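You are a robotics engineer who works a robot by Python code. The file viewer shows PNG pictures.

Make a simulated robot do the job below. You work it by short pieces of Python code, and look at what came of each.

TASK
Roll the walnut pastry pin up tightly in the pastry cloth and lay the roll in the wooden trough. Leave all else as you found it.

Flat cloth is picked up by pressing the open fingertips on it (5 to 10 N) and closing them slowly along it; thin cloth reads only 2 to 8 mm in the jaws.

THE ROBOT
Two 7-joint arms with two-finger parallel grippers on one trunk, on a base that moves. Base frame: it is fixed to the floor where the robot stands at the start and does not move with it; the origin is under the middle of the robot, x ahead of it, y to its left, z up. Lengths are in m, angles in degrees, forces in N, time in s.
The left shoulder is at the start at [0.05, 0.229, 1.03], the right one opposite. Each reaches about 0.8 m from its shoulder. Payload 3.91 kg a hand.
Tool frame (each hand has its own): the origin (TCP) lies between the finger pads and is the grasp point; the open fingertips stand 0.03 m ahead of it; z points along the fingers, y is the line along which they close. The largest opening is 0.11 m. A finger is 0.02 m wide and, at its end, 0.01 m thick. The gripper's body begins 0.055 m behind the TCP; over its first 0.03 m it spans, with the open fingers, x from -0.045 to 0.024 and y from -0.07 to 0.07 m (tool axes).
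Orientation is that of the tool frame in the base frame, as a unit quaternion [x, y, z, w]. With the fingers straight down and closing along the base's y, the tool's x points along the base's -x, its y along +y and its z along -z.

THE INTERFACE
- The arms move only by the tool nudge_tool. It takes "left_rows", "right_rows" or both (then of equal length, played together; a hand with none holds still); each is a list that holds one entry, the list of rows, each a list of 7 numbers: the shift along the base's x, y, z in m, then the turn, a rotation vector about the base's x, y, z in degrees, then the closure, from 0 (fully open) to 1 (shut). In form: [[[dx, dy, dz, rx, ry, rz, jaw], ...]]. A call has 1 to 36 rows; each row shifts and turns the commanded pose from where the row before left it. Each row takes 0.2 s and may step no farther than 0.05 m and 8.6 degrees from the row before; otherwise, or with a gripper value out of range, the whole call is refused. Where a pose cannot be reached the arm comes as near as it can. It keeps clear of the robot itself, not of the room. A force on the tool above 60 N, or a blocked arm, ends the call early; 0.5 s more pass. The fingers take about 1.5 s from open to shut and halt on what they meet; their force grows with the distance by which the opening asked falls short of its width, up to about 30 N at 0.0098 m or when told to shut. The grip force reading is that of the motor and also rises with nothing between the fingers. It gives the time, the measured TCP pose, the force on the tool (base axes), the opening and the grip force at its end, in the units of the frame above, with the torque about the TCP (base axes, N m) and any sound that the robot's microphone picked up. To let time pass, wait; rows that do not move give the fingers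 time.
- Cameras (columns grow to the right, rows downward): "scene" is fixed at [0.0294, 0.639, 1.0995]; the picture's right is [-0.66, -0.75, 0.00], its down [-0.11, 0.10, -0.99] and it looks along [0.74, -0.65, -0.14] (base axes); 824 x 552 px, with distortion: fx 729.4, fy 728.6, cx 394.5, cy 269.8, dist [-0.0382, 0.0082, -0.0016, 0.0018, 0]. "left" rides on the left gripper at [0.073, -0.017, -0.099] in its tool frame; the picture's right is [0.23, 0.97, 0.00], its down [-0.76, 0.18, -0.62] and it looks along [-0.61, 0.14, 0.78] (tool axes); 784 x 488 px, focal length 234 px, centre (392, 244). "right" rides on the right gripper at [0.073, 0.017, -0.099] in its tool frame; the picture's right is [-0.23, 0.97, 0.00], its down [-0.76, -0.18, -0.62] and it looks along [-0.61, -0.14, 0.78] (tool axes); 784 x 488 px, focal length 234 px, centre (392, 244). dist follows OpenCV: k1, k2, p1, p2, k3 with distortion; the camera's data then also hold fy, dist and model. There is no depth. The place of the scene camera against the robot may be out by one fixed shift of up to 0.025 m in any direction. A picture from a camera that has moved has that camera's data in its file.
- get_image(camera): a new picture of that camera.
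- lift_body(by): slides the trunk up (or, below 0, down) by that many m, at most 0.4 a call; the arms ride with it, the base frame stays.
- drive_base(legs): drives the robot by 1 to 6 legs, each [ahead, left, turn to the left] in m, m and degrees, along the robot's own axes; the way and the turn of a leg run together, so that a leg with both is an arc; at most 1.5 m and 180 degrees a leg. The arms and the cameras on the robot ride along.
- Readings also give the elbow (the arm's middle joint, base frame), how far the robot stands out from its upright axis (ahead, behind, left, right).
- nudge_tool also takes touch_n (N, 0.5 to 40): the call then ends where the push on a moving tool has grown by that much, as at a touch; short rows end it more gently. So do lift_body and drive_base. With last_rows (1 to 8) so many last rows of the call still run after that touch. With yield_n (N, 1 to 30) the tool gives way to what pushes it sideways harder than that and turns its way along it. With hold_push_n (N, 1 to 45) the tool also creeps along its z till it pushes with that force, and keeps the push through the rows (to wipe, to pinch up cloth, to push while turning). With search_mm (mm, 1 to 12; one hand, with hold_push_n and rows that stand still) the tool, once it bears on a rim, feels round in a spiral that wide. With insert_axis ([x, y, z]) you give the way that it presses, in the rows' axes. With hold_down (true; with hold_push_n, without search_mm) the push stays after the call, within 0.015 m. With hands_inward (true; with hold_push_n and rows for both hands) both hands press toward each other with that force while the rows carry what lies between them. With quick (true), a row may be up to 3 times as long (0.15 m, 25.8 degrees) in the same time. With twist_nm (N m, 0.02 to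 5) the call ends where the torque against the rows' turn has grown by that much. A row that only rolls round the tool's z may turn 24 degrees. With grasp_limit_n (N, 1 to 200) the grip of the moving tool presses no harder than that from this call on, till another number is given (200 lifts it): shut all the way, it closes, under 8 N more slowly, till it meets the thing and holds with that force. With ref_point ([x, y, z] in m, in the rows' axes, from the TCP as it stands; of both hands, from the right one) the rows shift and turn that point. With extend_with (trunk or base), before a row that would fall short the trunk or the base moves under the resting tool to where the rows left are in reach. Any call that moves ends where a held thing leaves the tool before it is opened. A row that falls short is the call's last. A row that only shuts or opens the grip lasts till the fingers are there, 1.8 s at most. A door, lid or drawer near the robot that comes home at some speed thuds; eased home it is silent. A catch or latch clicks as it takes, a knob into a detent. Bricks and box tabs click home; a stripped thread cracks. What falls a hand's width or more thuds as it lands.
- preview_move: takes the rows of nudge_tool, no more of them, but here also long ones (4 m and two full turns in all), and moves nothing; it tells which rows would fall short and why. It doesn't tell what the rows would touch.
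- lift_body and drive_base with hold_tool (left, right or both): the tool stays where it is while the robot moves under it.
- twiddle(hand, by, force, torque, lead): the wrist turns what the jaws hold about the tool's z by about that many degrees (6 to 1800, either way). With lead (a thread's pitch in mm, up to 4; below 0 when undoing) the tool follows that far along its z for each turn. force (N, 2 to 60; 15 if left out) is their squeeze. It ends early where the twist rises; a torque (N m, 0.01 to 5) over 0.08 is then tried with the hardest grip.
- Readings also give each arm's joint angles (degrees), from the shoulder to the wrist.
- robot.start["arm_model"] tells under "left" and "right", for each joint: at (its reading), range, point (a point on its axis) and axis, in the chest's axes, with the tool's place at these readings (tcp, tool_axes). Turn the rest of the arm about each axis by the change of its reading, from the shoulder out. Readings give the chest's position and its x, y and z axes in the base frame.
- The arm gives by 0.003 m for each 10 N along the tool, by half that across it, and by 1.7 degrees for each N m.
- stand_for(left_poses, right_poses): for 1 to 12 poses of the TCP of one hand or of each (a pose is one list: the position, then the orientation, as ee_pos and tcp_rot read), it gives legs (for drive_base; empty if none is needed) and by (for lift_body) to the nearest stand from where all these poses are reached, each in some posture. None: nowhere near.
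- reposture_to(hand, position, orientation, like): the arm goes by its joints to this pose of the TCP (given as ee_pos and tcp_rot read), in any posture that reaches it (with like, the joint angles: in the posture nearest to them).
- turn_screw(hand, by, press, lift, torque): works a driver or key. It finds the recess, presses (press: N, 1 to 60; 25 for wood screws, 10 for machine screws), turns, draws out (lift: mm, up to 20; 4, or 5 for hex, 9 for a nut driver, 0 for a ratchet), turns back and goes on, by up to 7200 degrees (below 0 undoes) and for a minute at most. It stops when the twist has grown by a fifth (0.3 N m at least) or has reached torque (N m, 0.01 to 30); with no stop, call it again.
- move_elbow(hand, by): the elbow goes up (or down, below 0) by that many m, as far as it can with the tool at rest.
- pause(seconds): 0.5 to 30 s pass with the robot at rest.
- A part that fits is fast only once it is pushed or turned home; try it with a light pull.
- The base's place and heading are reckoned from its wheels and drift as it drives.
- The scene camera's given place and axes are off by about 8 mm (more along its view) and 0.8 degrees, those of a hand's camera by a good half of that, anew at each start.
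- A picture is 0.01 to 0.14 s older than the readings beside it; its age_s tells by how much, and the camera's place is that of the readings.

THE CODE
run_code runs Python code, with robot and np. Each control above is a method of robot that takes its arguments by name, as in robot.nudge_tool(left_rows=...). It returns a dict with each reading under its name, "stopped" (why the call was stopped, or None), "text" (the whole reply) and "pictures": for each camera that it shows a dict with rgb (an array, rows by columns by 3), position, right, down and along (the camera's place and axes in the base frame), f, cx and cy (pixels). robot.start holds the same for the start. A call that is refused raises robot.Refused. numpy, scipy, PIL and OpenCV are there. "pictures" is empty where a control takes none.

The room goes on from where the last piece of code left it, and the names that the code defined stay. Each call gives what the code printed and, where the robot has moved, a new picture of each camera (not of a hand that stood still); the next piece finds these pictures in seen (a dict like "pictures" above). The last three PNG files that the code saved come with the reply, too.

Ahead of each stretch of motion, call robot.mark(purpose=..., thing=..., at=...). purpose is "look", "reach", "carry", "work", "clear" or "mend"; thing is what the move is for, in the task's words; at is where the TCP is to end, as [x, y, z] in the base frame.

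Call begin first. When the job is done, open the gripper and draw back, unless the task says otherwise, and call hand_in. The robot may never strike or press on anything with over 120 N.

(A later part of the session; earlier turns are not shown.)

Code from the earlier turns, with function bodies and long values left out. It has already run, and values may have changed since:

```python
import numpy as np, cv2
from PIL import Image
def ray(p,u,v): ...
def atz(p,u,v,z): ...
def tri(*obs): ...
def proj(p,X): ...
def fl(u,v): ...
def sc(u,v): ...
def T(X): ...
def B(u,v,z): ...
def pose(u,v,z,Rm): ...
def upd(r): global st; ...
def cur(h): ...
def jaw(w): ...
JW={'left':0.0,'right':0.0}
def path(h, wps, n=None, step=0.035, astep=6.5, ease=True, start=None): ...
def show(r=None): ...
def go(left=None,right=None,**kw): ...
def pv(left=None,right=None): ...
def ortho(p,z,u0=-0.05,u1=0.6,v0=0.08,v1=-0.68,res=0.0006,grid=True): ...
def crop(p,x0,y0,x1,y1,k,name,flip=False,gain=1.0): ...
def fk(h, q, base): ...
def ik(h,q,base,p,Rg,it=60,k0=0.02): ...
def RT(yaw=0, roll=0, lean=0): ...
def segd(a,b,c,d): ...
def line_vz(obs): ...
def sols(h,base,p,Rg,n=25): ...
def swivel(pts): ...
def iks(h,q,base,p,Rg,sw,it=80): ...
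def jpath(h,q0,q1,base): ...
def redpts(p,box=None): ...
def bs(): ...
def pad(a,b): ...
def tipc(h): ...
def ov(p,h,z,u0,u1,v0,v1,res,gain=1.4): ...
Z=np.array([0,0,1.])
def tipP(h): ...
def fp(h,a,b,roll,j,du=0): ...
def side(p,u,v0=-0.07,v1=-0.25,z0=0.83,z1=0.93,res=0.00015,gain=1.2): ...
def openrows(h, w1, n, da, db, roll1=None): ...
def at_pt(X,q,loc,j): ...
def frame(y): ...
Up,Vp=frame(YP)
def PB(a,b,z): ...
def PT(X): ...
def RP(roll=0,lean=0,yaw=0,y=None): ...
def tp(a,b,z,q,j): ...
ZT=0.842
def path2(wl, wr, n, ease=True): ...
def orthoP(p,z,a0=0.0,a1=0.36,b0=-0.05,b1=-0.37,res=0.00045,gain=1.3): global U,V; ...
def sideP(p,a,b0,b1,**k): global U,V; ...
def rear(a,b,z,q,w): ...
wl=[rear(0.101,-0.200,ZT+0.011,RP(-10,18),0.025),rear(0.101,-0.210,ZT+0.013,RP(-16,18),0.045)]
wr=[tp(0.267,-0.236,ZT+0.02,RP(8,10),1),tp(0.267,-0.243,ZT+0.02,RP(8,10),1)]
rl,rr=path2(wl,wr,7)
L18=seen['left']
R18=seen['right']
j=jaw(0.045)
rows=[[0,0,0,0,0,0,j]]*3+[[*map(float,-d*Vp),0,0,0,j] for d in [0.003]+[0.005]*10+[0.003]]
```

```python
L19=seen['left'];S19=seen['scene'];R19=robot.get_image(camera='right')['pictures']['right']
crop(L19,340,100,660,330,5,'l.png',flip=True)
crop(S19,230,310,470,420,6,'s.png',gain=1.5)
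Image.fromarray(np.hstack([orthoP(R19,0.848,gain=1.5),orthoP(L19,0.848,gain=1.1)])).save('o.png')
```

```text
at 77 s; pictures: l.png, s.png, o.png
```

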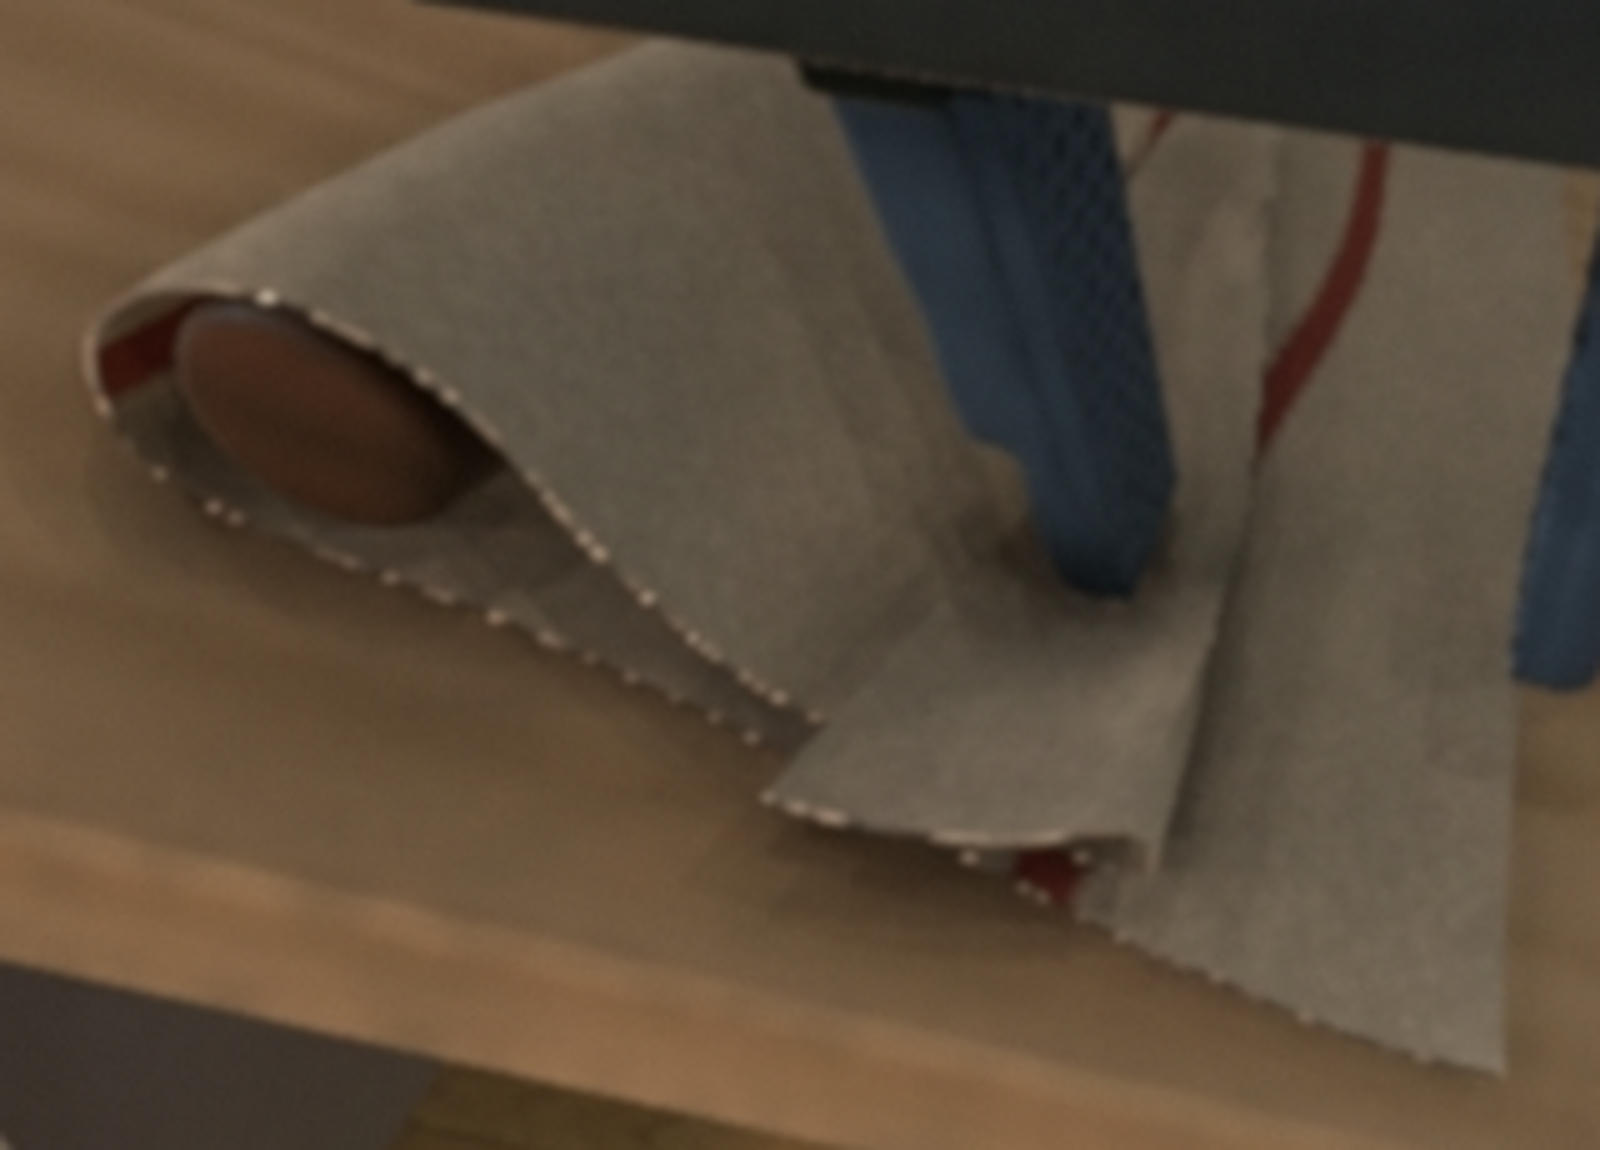

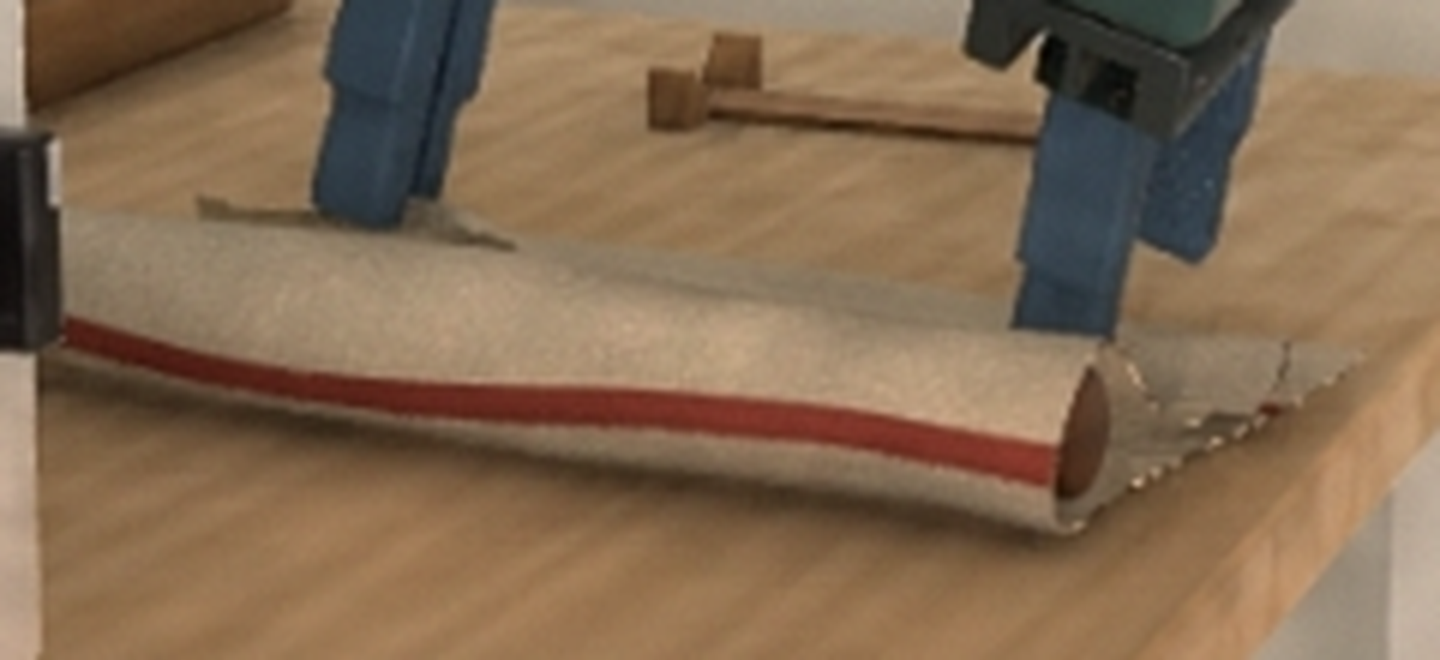

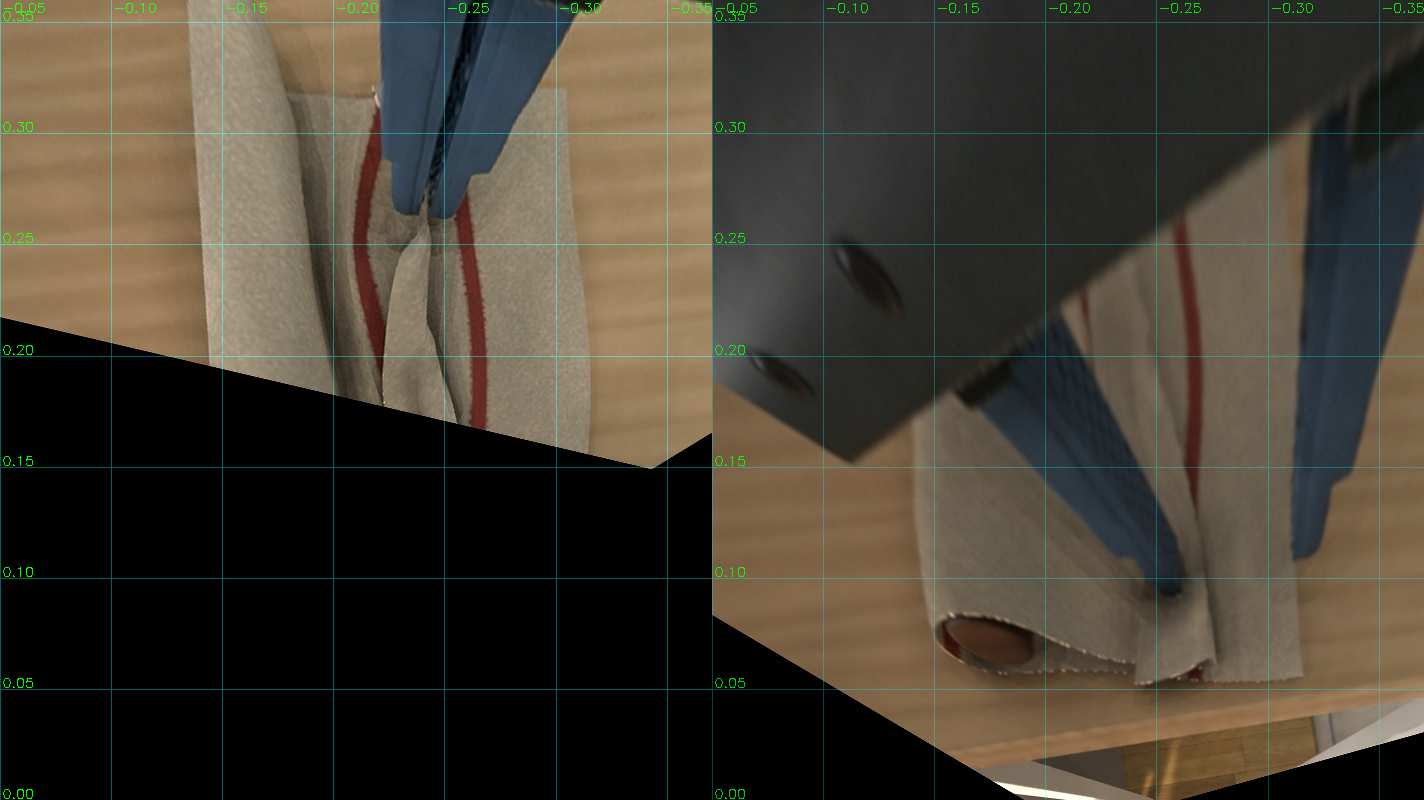

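```python
robot.mark(purpose='mend',thing='pastry cloth',at=list(PB(0.14,-0.24,0.91)))
wl=[rear(0.104,-0.258,ZT+0.025,RP(-14,19),0.045),rear(0.125,-0.232,ZT+0.045,RP(-8,23),0.045),rear(0.14,-0.218,ZT+0.045,RP(-5,25),0.045)]
wr=[tp(0.267,-0.250,ZT+0.032,RP(8,7),1),tp(0.269,-0.265,ZT+0.055,RP(8,2),1),tp(0.270,-0.272,ZT+0.065,RP(8,0),1)]
rl,rr=path2(wl,wr,10);pv(left=rl,right=rr)
r=go(left=rl,right=rr)
```

```text
every row is in reach
stopped: None
left T [ 0.082 -0.255  0.917] z-axis [ 0.4  -0.15 -0.91] F [-1.  -0.1  0.1] w 0.0454 g 0.1 elb [-0.007  0.073  1.089] [102.3, -16.1, -91.2, 75.2, 78.6, -80.4, 84.1]
right T [ 0.218 -0.32   0.937] z-axis [ 0.02  0.13 -0.99] F [-0.9  0.3 -0.4] w 0.0023 g 3.3 elb [-0.053 -0.474  1.08 ] [102.2, 42.4, -92.4, 71.7, -77.5, 93.3, -139.2]
at 80 s; pictures: scene, right, left
```

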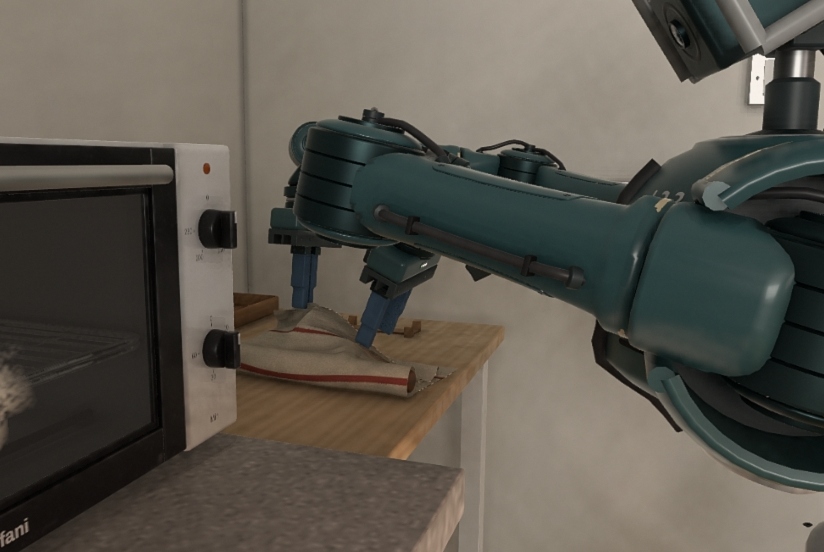

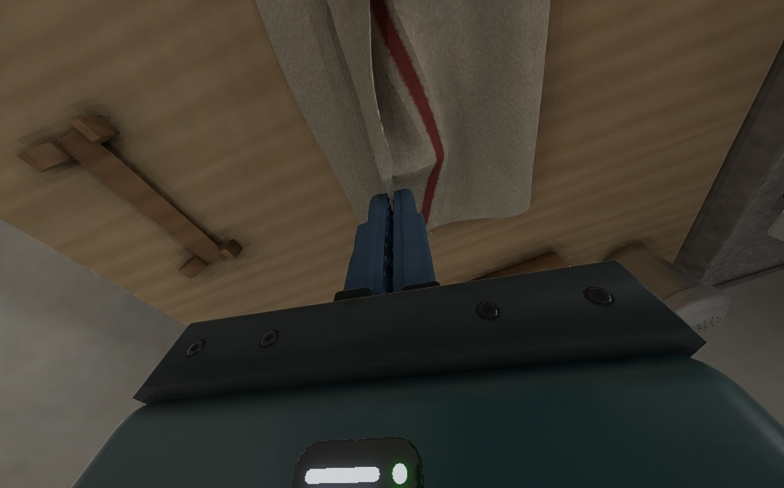

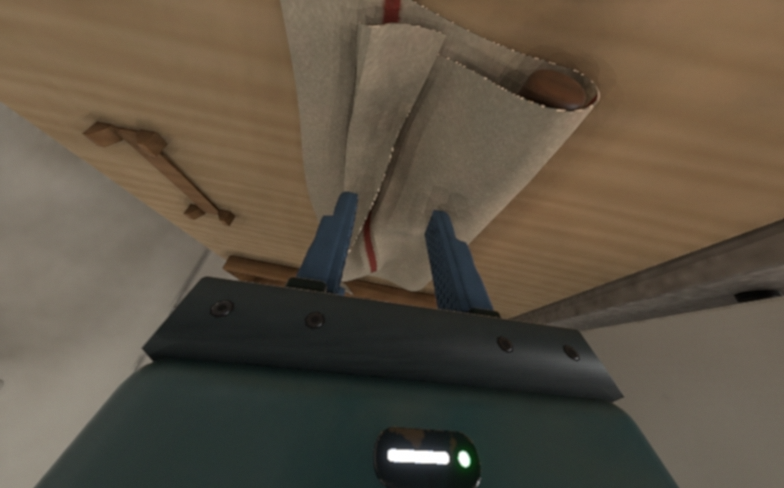

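```python
L20=seen['left'];S20=seen['scene'];R20=seen['right']
crop(L20,260,0,620,300,4,'l.png',flip=True)
crop(S20,230,290,470,420,6,'s.png',gain=1.5)
crop(R20,240,0,560,240,4,'r.png',flip=True,gain=1.6)
# hem edge: match curves between the left and right cameras
hl=[(445,36),(432,65),(415,100),(400,132),(390,157),(380,190),(368,215),(355,245)]
hr=[(371,0),(372,40),(374,80),(378,115),(385,150),(391,180)]
def dens(c,n=20): return np.concatenate([np.linspace(c[i],c[i+1],n) for i in range(len(c)-1)])
for p in hl:
    best=min(((sum(tri((L20,*p),(R20,*q))[1]),tuple(q)) for q in dens(hr,8)))
    print(p,np.round(best[1]),round(best[0],4),PT(tri((L20,*p),(R20,*best[1]))[0]),'flat',PT(atz(L20,*p,0.85)))
```

```text
(445, 36) [371.   0.] 0.0056 [ 0.1393 -0.2279  0.633 ] flat [ 0.0633 -0.2415  0.85  ]
(432, 65) [371.   0.] 0.004 [ 0.147  -0.2343  0.6869] flat [ 0.0749 -0.2429  0.85  ]
(415, 100) [371.   0.] 0.001 [ 0.155  -0.2416  0.7433] flat [ 0.0929 -0.2457  0.85  ]
(400, 132) [371.  11.] 0.0002 [ 0.1665 -0.2475  0.7803] flat [ 0.1142 -0.2487  0.85  ]
(390, 157) [371.  11.] 0.0 [ 0.1702 -0.2505  0.8119] flat [ 0.1353 -0.2507  0.85  ]
(380, 190) [371.   0.] 0.0018 [ 0.1705 -0.2524  0.851 ] flat [ 0.1719 -0.2516  0.85  ]
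(368, 215) [371.   0.] 0.0002 [ 0.174  -0.2557  0.8756] flat [ 0.2131 -0.2567  0.85  ]
(355, 245) [371.   6.] 0.0002 [ 0.1793 -0.2589  0.9012] flat [ 0.287  -0.2643  0.85  ]
at 80 s; pictures: l.png, s.png, r.png
```

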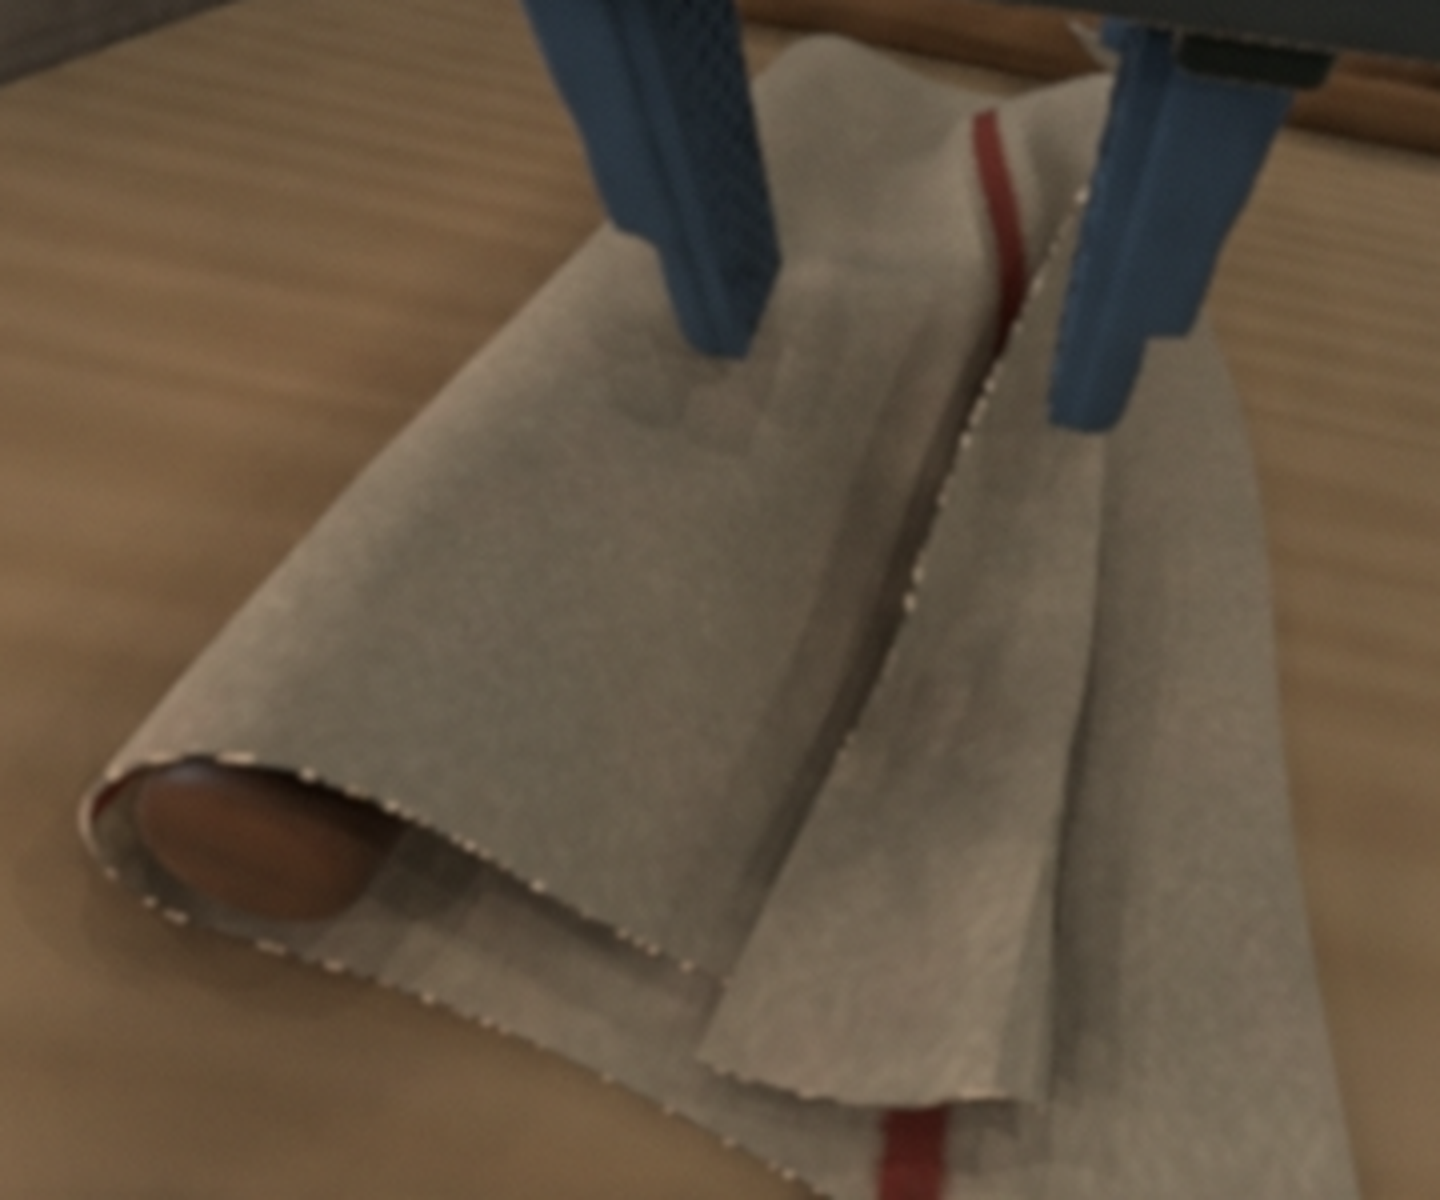

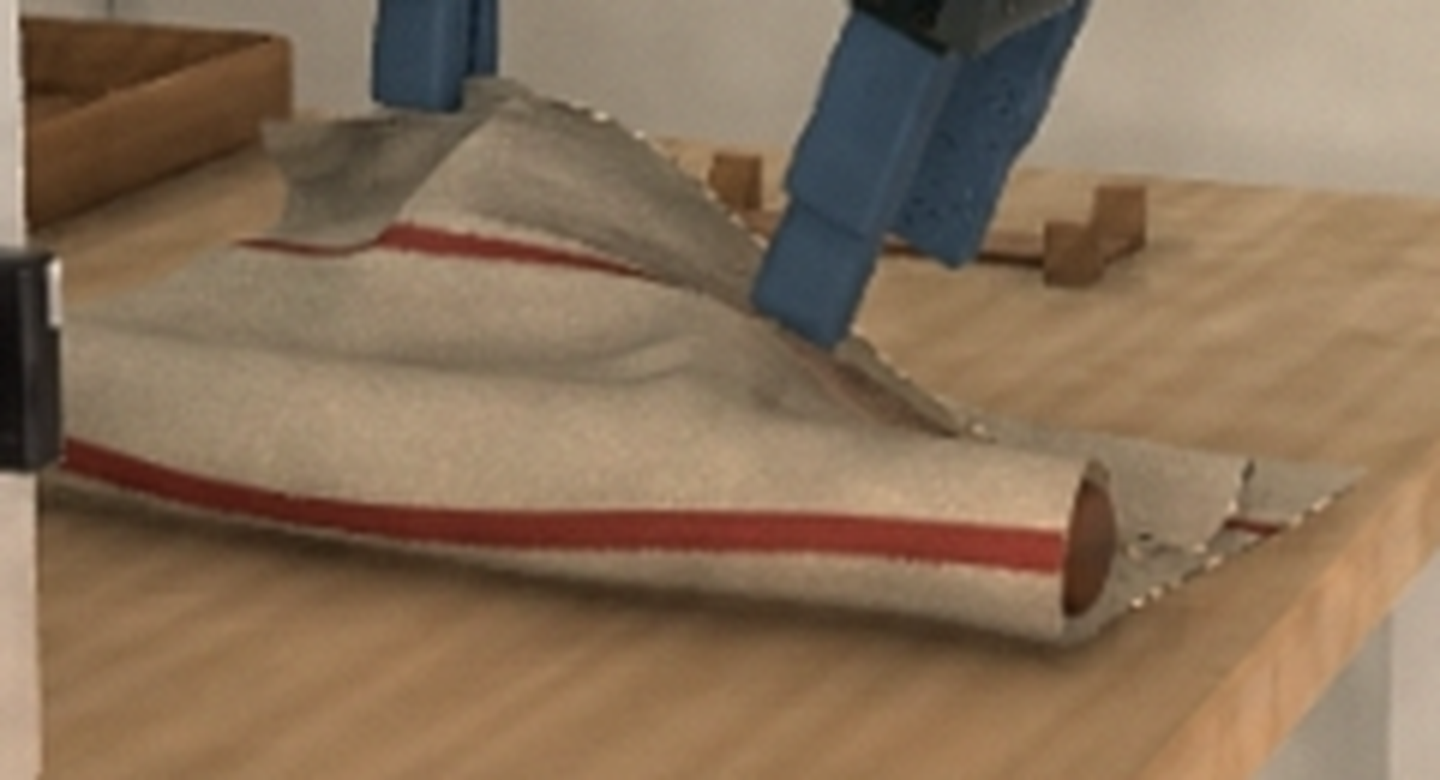

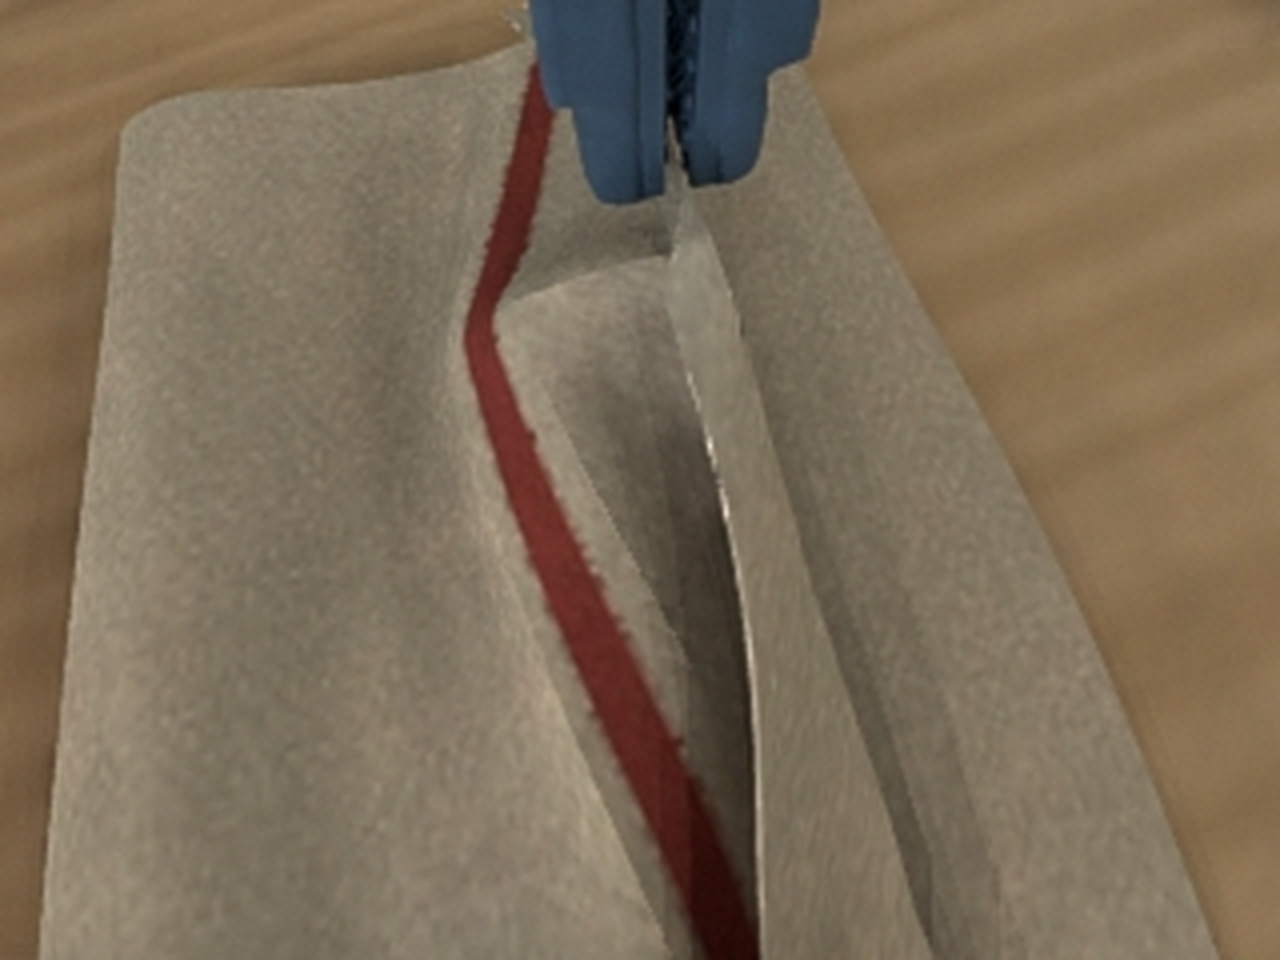

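```python
def s6(u,v): return np.array([230+u/6-.5,290+v/6-.5])
cL=tipc('left')[0];cR=tipc('right')[0]
obs=[s6(835,348),s6(752,308),s6(448,114),s6(374,102)];pr=[proj(S20,x) for x in(cL[1],cL[2],cR[1],cR[2])]
off=np.mean([o-p for o,p in zip(obs,pr)],0);print([np.round(o-p,1) for o,p in zip(obs,pr)],off)
hs=[s6(*p)-off for p in[(500,78),(600,113),(660,150),(740,218),(800,295),(865,342),(915,385),(960,410),(995,435)]]
hlc=dens([(445,36),(432,65),(415,100),(400,132),(390,157),(380,190),(368,215),(355,245),(345,275)],10)
for p in hs:
    best=min(((sum(tri((S20,*p),(L20,*q))[1]),tuple(q)) for q in hlc))
    print('hem',np.round(best[1]),round(best[0],4),PT(tri((S20,*p),(L20,*best[1]))[0]))
ss=[s6(*p)-off for p in[(390,236),(500,245),(600,264),(700,292),(800,350),(860,405)]]
sr=dens([(444,158),(438,140),(428,110),(415,78),(400,45),(385,15),(379,0)],10)
for p in ss[:4]:
    best=min(((sum(tri((S20,*p),(R20,*q))[1]),tuple(q)) for q in sr))
    print('stripe',np.round(best[1]),round(best[0],4),PT(tri((S20,*p),(R20,*best[1]))[0]))
```

```text
[array([-10.9,  -0.3]), array([-11. ,   1.4]), array([-7.7,  0.5]), array([-7.6, -0.1])] [-9.31350669  0.37298473]
hem [345. 275.] 0.013 [ 0.2433 -0.2634  0.9119]
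hem [345. 275.] 0.0 [ 0.2187 -0.262   0.913 ]
hem [349. 262.] 0.0004 [ 0.2027 -0.2608  0.9064]
hem [358. 238.] 0.0004 [ 0.1816 -0.2584  0.8941]
hem [368. 215.] 0.0012 [ 0.1658 -0.2554  0.8804]
hem [379. 193.] 0.0 [ 0.148  -0.2519  0.8726]
hem [386. 172.] 0.001 [ 0.1354 -0.2509  0.8647]
hem [390. 157.] 0.0 [ 0.1252 -0.2507  0.8611]
hem [396. 143.] 0.0004 [ 0.1167 -0.2496  0.8573]
stripe [443. 154.] 0.0006 [ 0.2528 -0.2315  0.8881]
stripe [430. 117.] 0.0006 [ 0.2289 -0.2369  0.8878]
stripe [413.  74.] 0.0002 [ 0.2071 -0.2425  0.8848]
stripe [392.  28.] 0.0002 [ 0.1863 -0.249   0.8796]
at 80 s; pictures: none, as the robot has not moved
```

```python
qL=RP(0,25)
rl=path('left',[tp(0.139,-0.255,0.875,qL,jaw(0.036)),tp(0.138,-0.256,0.855,qL,jaw(0.034))],n=6,step=0.008)
rl+=[[*map(float,-0.0007*Vp),0,0,0,jaw(w)] for w in(0.027,0.02,0.013,0.006,0.0)]+[[0,0,0,0,0,0,1.0]]
r=go(left=rl);print(PT(tipP('left')))
```

```text
stopped: None
left T [ 0.079 -0.279  0.883] z-axis [ 0.42 -0.08 -0.9 ] F [-0.2 -0.2  0.2] w 0.0015 g 30.3 elb [-0.025  0.035  1.073] [99.8, -23.4, -94.5, 67.6, 76.3, -81.6, 82.4]
right T [ 0.218 -0.32   0.937] z-axis [ 0.02  0.14 -0.99] F [ 0.5  1.1 -0.9] w 0.0023 g 3.4 elb [-0.055 -0.475  1.077] [102.3, 42.4, -92.2, 71.3, -77.1, 93.6, -139.4]
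[ 0.1392 -0.2607  0.8555]
at 83 s; pictures: scene, left
```

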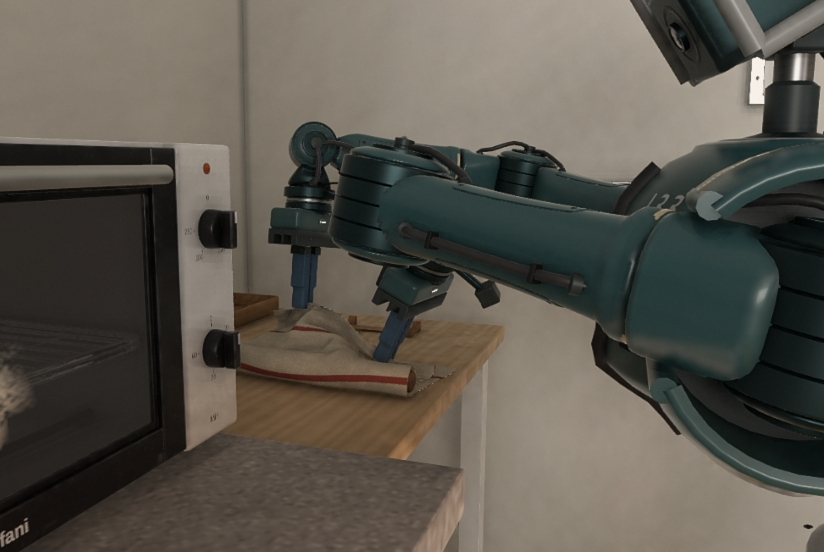

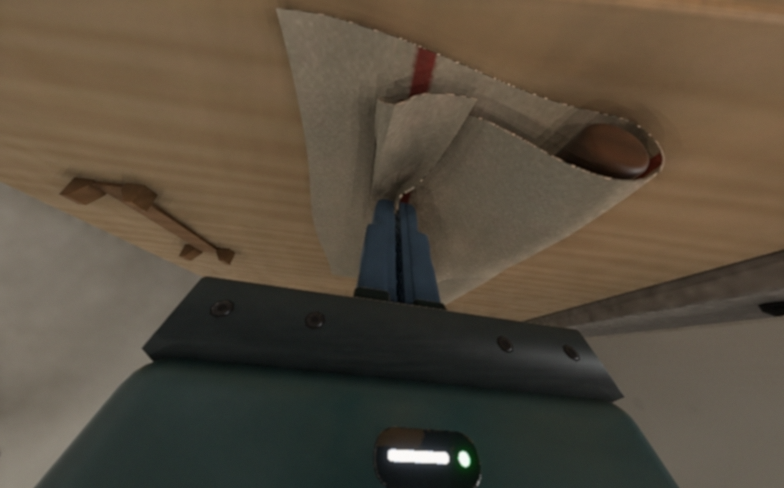

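```python
j=jaw(0.0055)
JW['left']=j
rl=[[0,0,0,0,0,0,j]]+path('left',[tp(0.115,-0.265,0.852,RP(-5,20),j),tp(0.087,-0.269,0.8505,RP(-9,14),j)],n=11,step=0.006)
pv(left=rl)
r=go(left=rl);print(PT(tipP('left')))
```

```text
every row is in reach
stopped: None
left T [ 0.033 -0.275  0.878] z-axis [ 0.21 -0.19 -0.96] F [-0.3 -1.2  0.1] w 0.0054 g 0.1 elb [-0.009  0.063  1.053] [95.1, -18.1, -88.6, 76.1, 81.7, -80.8, 85.8]
right T [ 0.218 -0.32   0.937] z-axis [ 0.02  0.14 -0.99] F [-0.8 -0.1  0.3] w 0.0023 g 3.6 elb [-0.055 -0.475  1.077] [102.3, 42.4, -92.2, 71.3, -77.1, 93.6, -139.4]
[ 0.0873 -0.2697  0.8493]
at 86 s; pictures: scene, left
```

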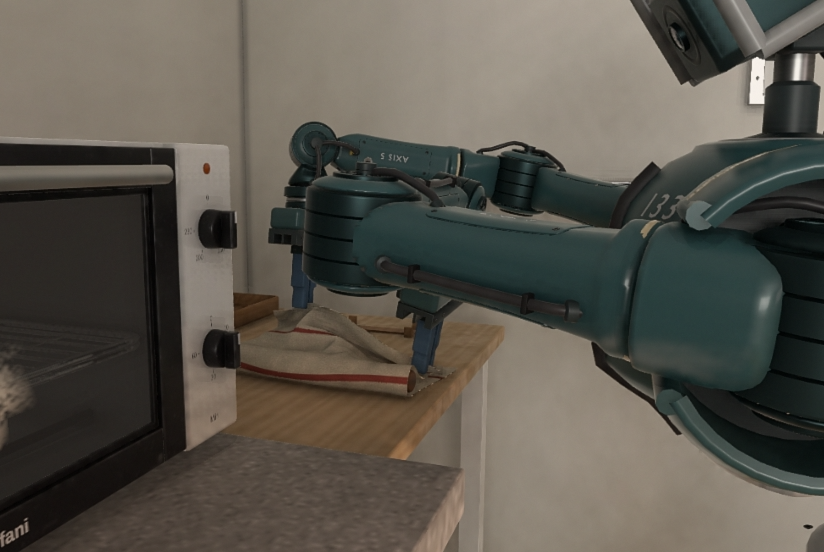

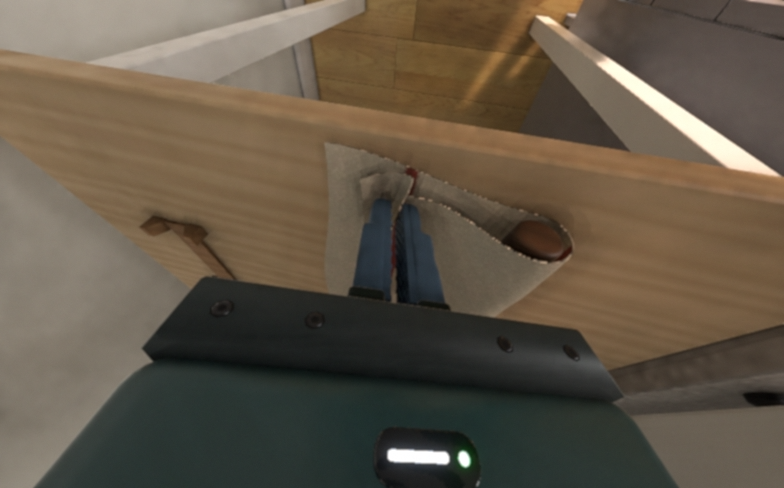

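```python
L21=seen['left'];S21=seen['scene'];R21=robot.get_image(camera='right')['pictures']['right']
crop(L21,320,140,480,300,7,'l.png',flip=True,gain=1.3)
crop(S21,260,290,470,420,7,'s.png',gain=1.5)
crop(R21,240,0,560,240,4,'r.png',flip=True,gain=1.6)
```

```text
at 86 s; pictures: l.png, s.png, r.png
```

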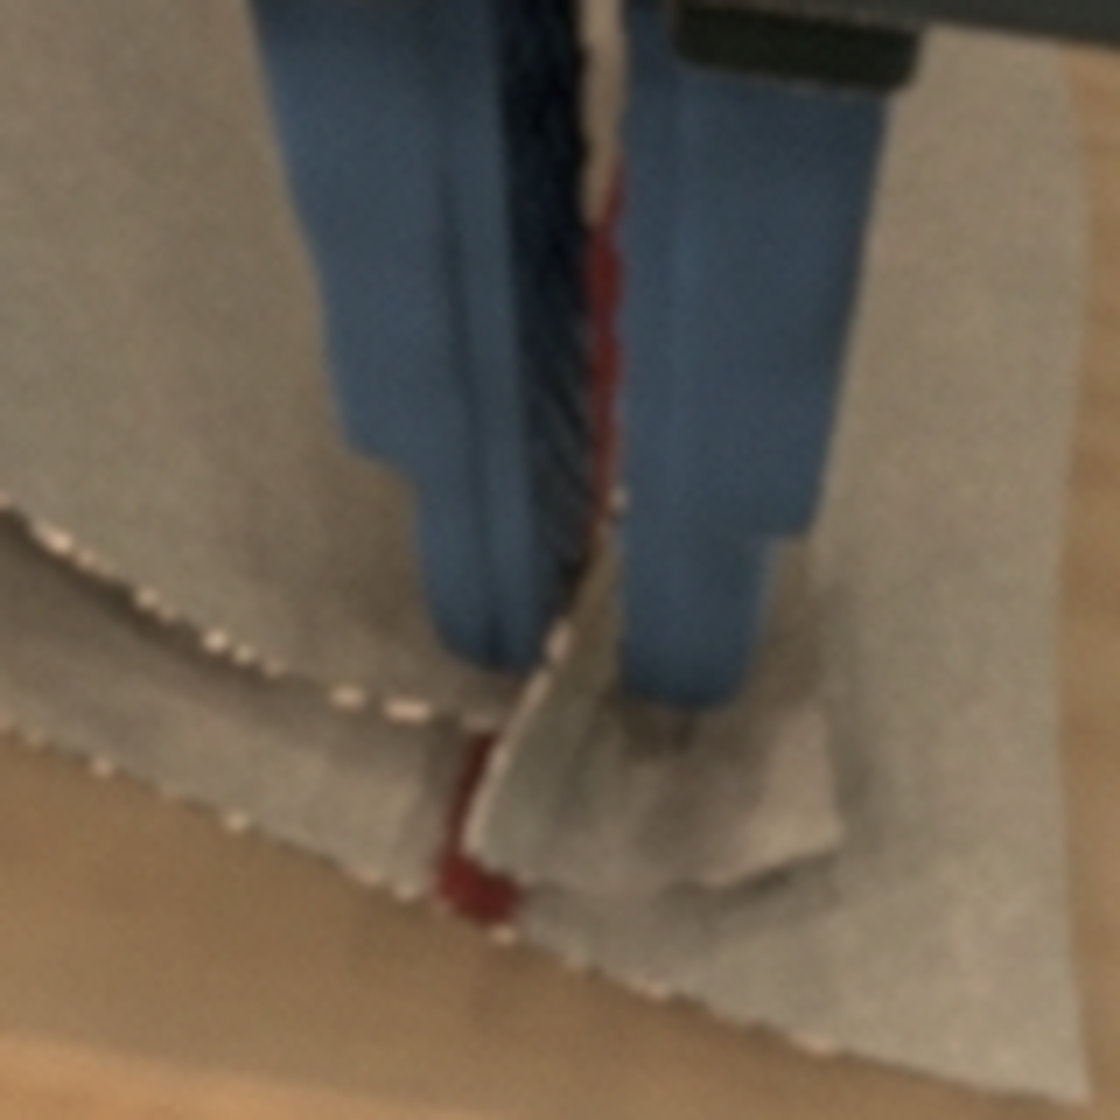

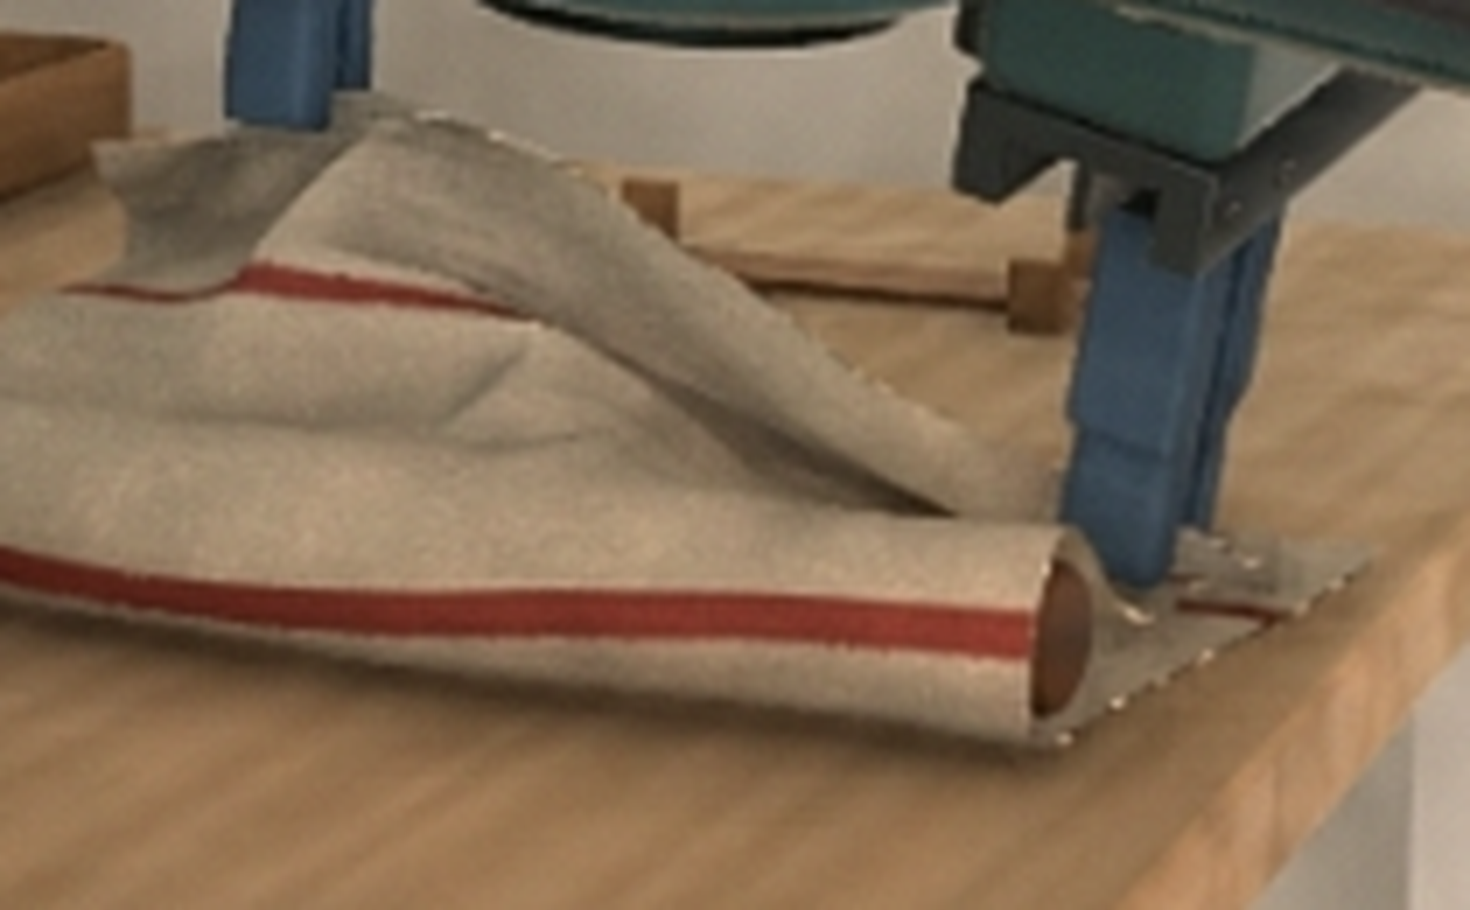

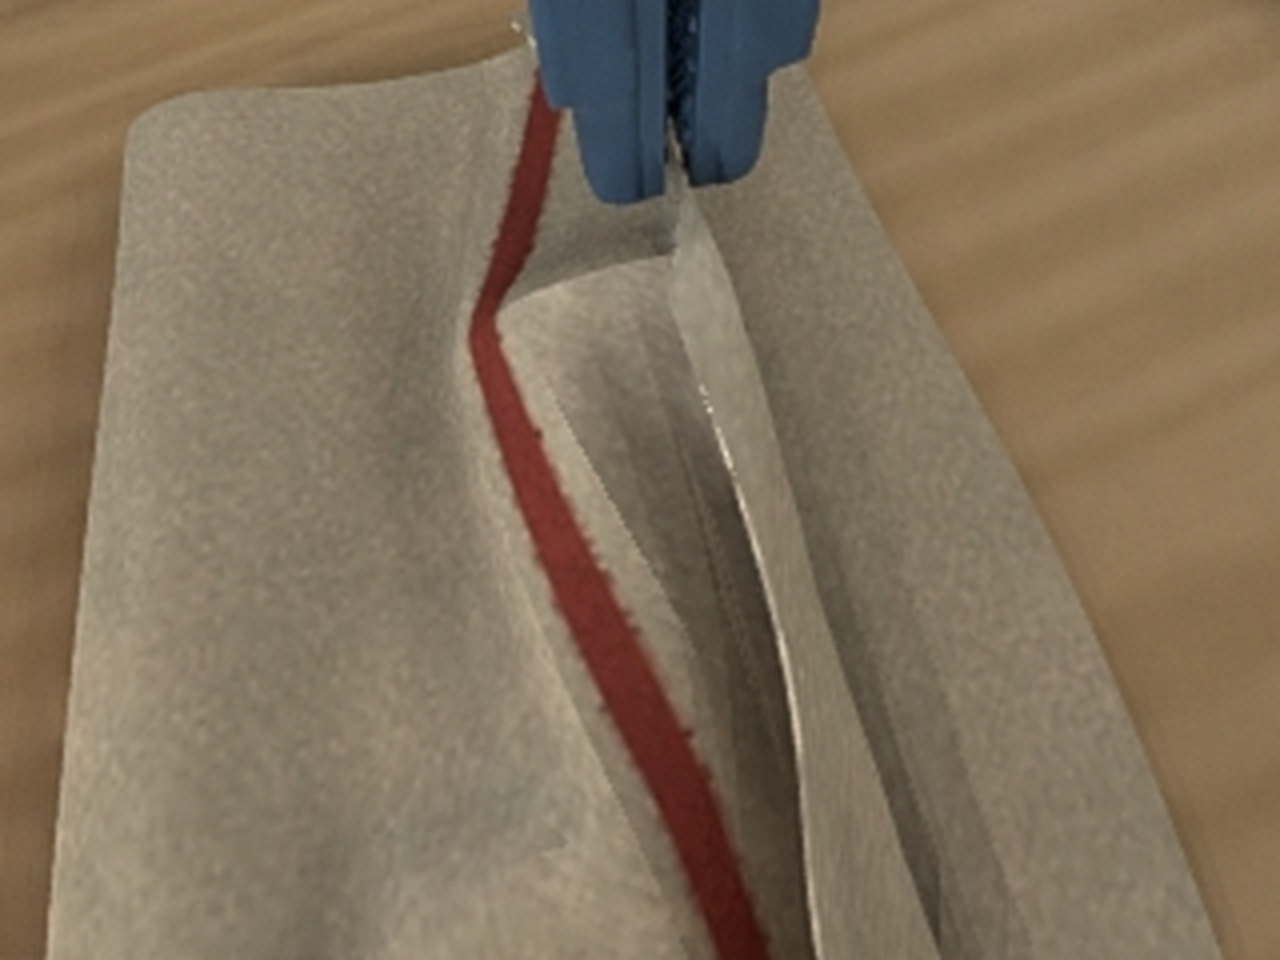

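```python
robot.mark(purpose='work',thing='pastry cloth',at=list(PB(0.272,-0.29,0.885)))
JW['left']=1.0
wl=[tp(0.087,-0.278,ZT+0.024,RP(-11,14),1),tp(0.086,-0.294,ZT+0.022,RP(-14,14),1),tp(0.086,-0.298,ZT+0.010,RP(-15,14),1)]
wr=[tp(0.272,-0.278,ZT+0.050,RP(6,0),1),tp(0.274,-0.287,ZT+0.026,RP(4,0),1),tp(0.274,-0.288,ZT+0.010,RP(2,0),1)]
rl,rr=path2(wl,wr,11)
rl=[[0,0,0,0,0,0,1.0]]+rl;rr=[[0,0,0,0,0,0,1.0]]+rr
pv(left=rl,right=rr)
r=go(left=rl,right=rr)
```

```text
every row is in reach
stopped: None
left T [ 0.026 -0.3    0.88 ] z-axis [ 0.2  -0.29 -0.93] F [ 0.3 -0.5  0.7] w 0.0018 g 29.6 elb [-0.009  0.057  1.044] [93.1, -19.1, -87.2, 75.5, 79.2, -76.2, 87.2]
right T [ 0.219 -0.331  0.882] z-axis [ 0.01  0.04 -1.  ] F [ 0.8 -0.4  1.1] w 0.0023 g 4.5 elb [-0.05  -0.478  1.063] [99.3, 42.3, -97.5, 72.9, -81.5, 89.5, -139.5]
at 89 s; pictures: scene, right, left
```

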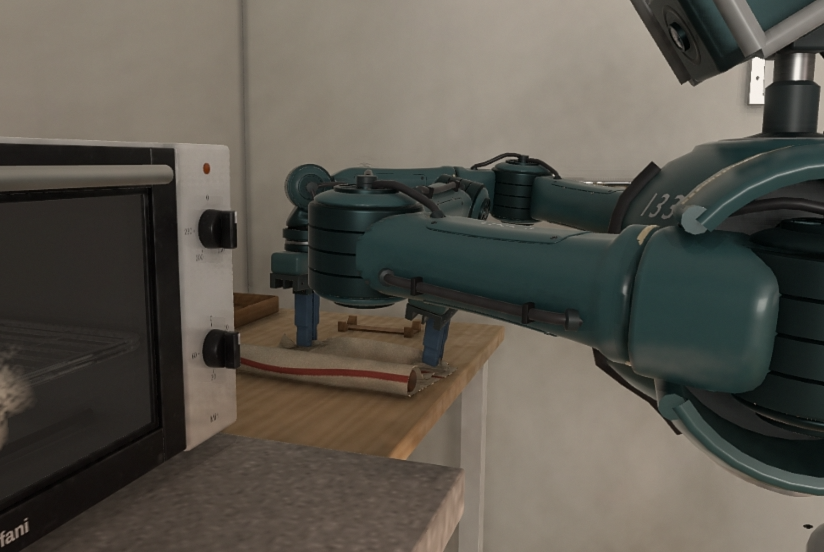

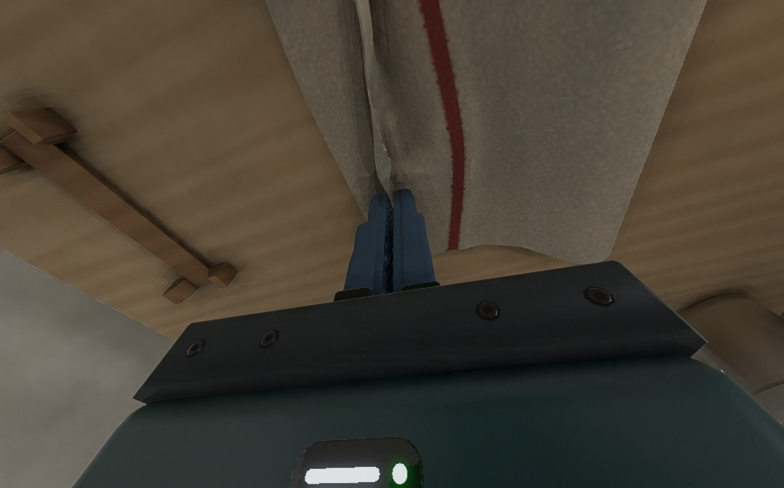

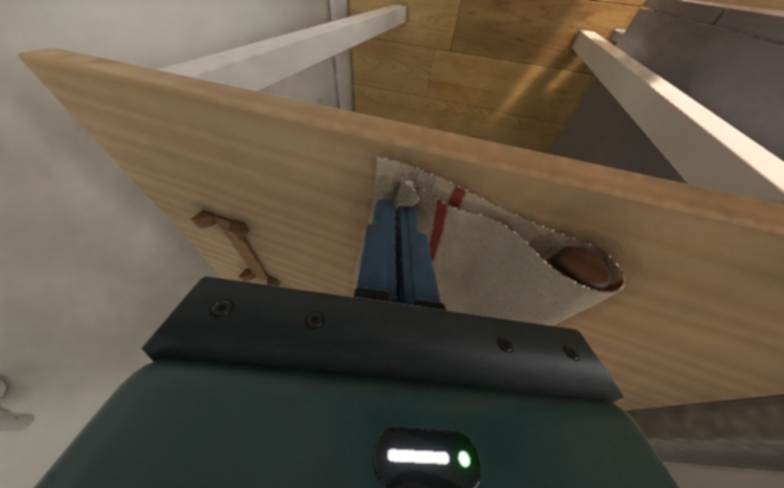

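```python
L22=seen['left'];S22=seen['scene'];R22=seen['right']
crop(L22,340,140,500,280,7,'l.png',flip=True,gain=1.3)
crop(S22,260,300,470,420,7,'s.png',gain=1.5)
Image.fromarray(np.hstack([orthoP(R22,0.848,gain=1.5),orthoP(L22,0.848,gain=1.1)])).save('o.png')
```

```text
at 89 s; pictures: l.png, s.png, o.png
```

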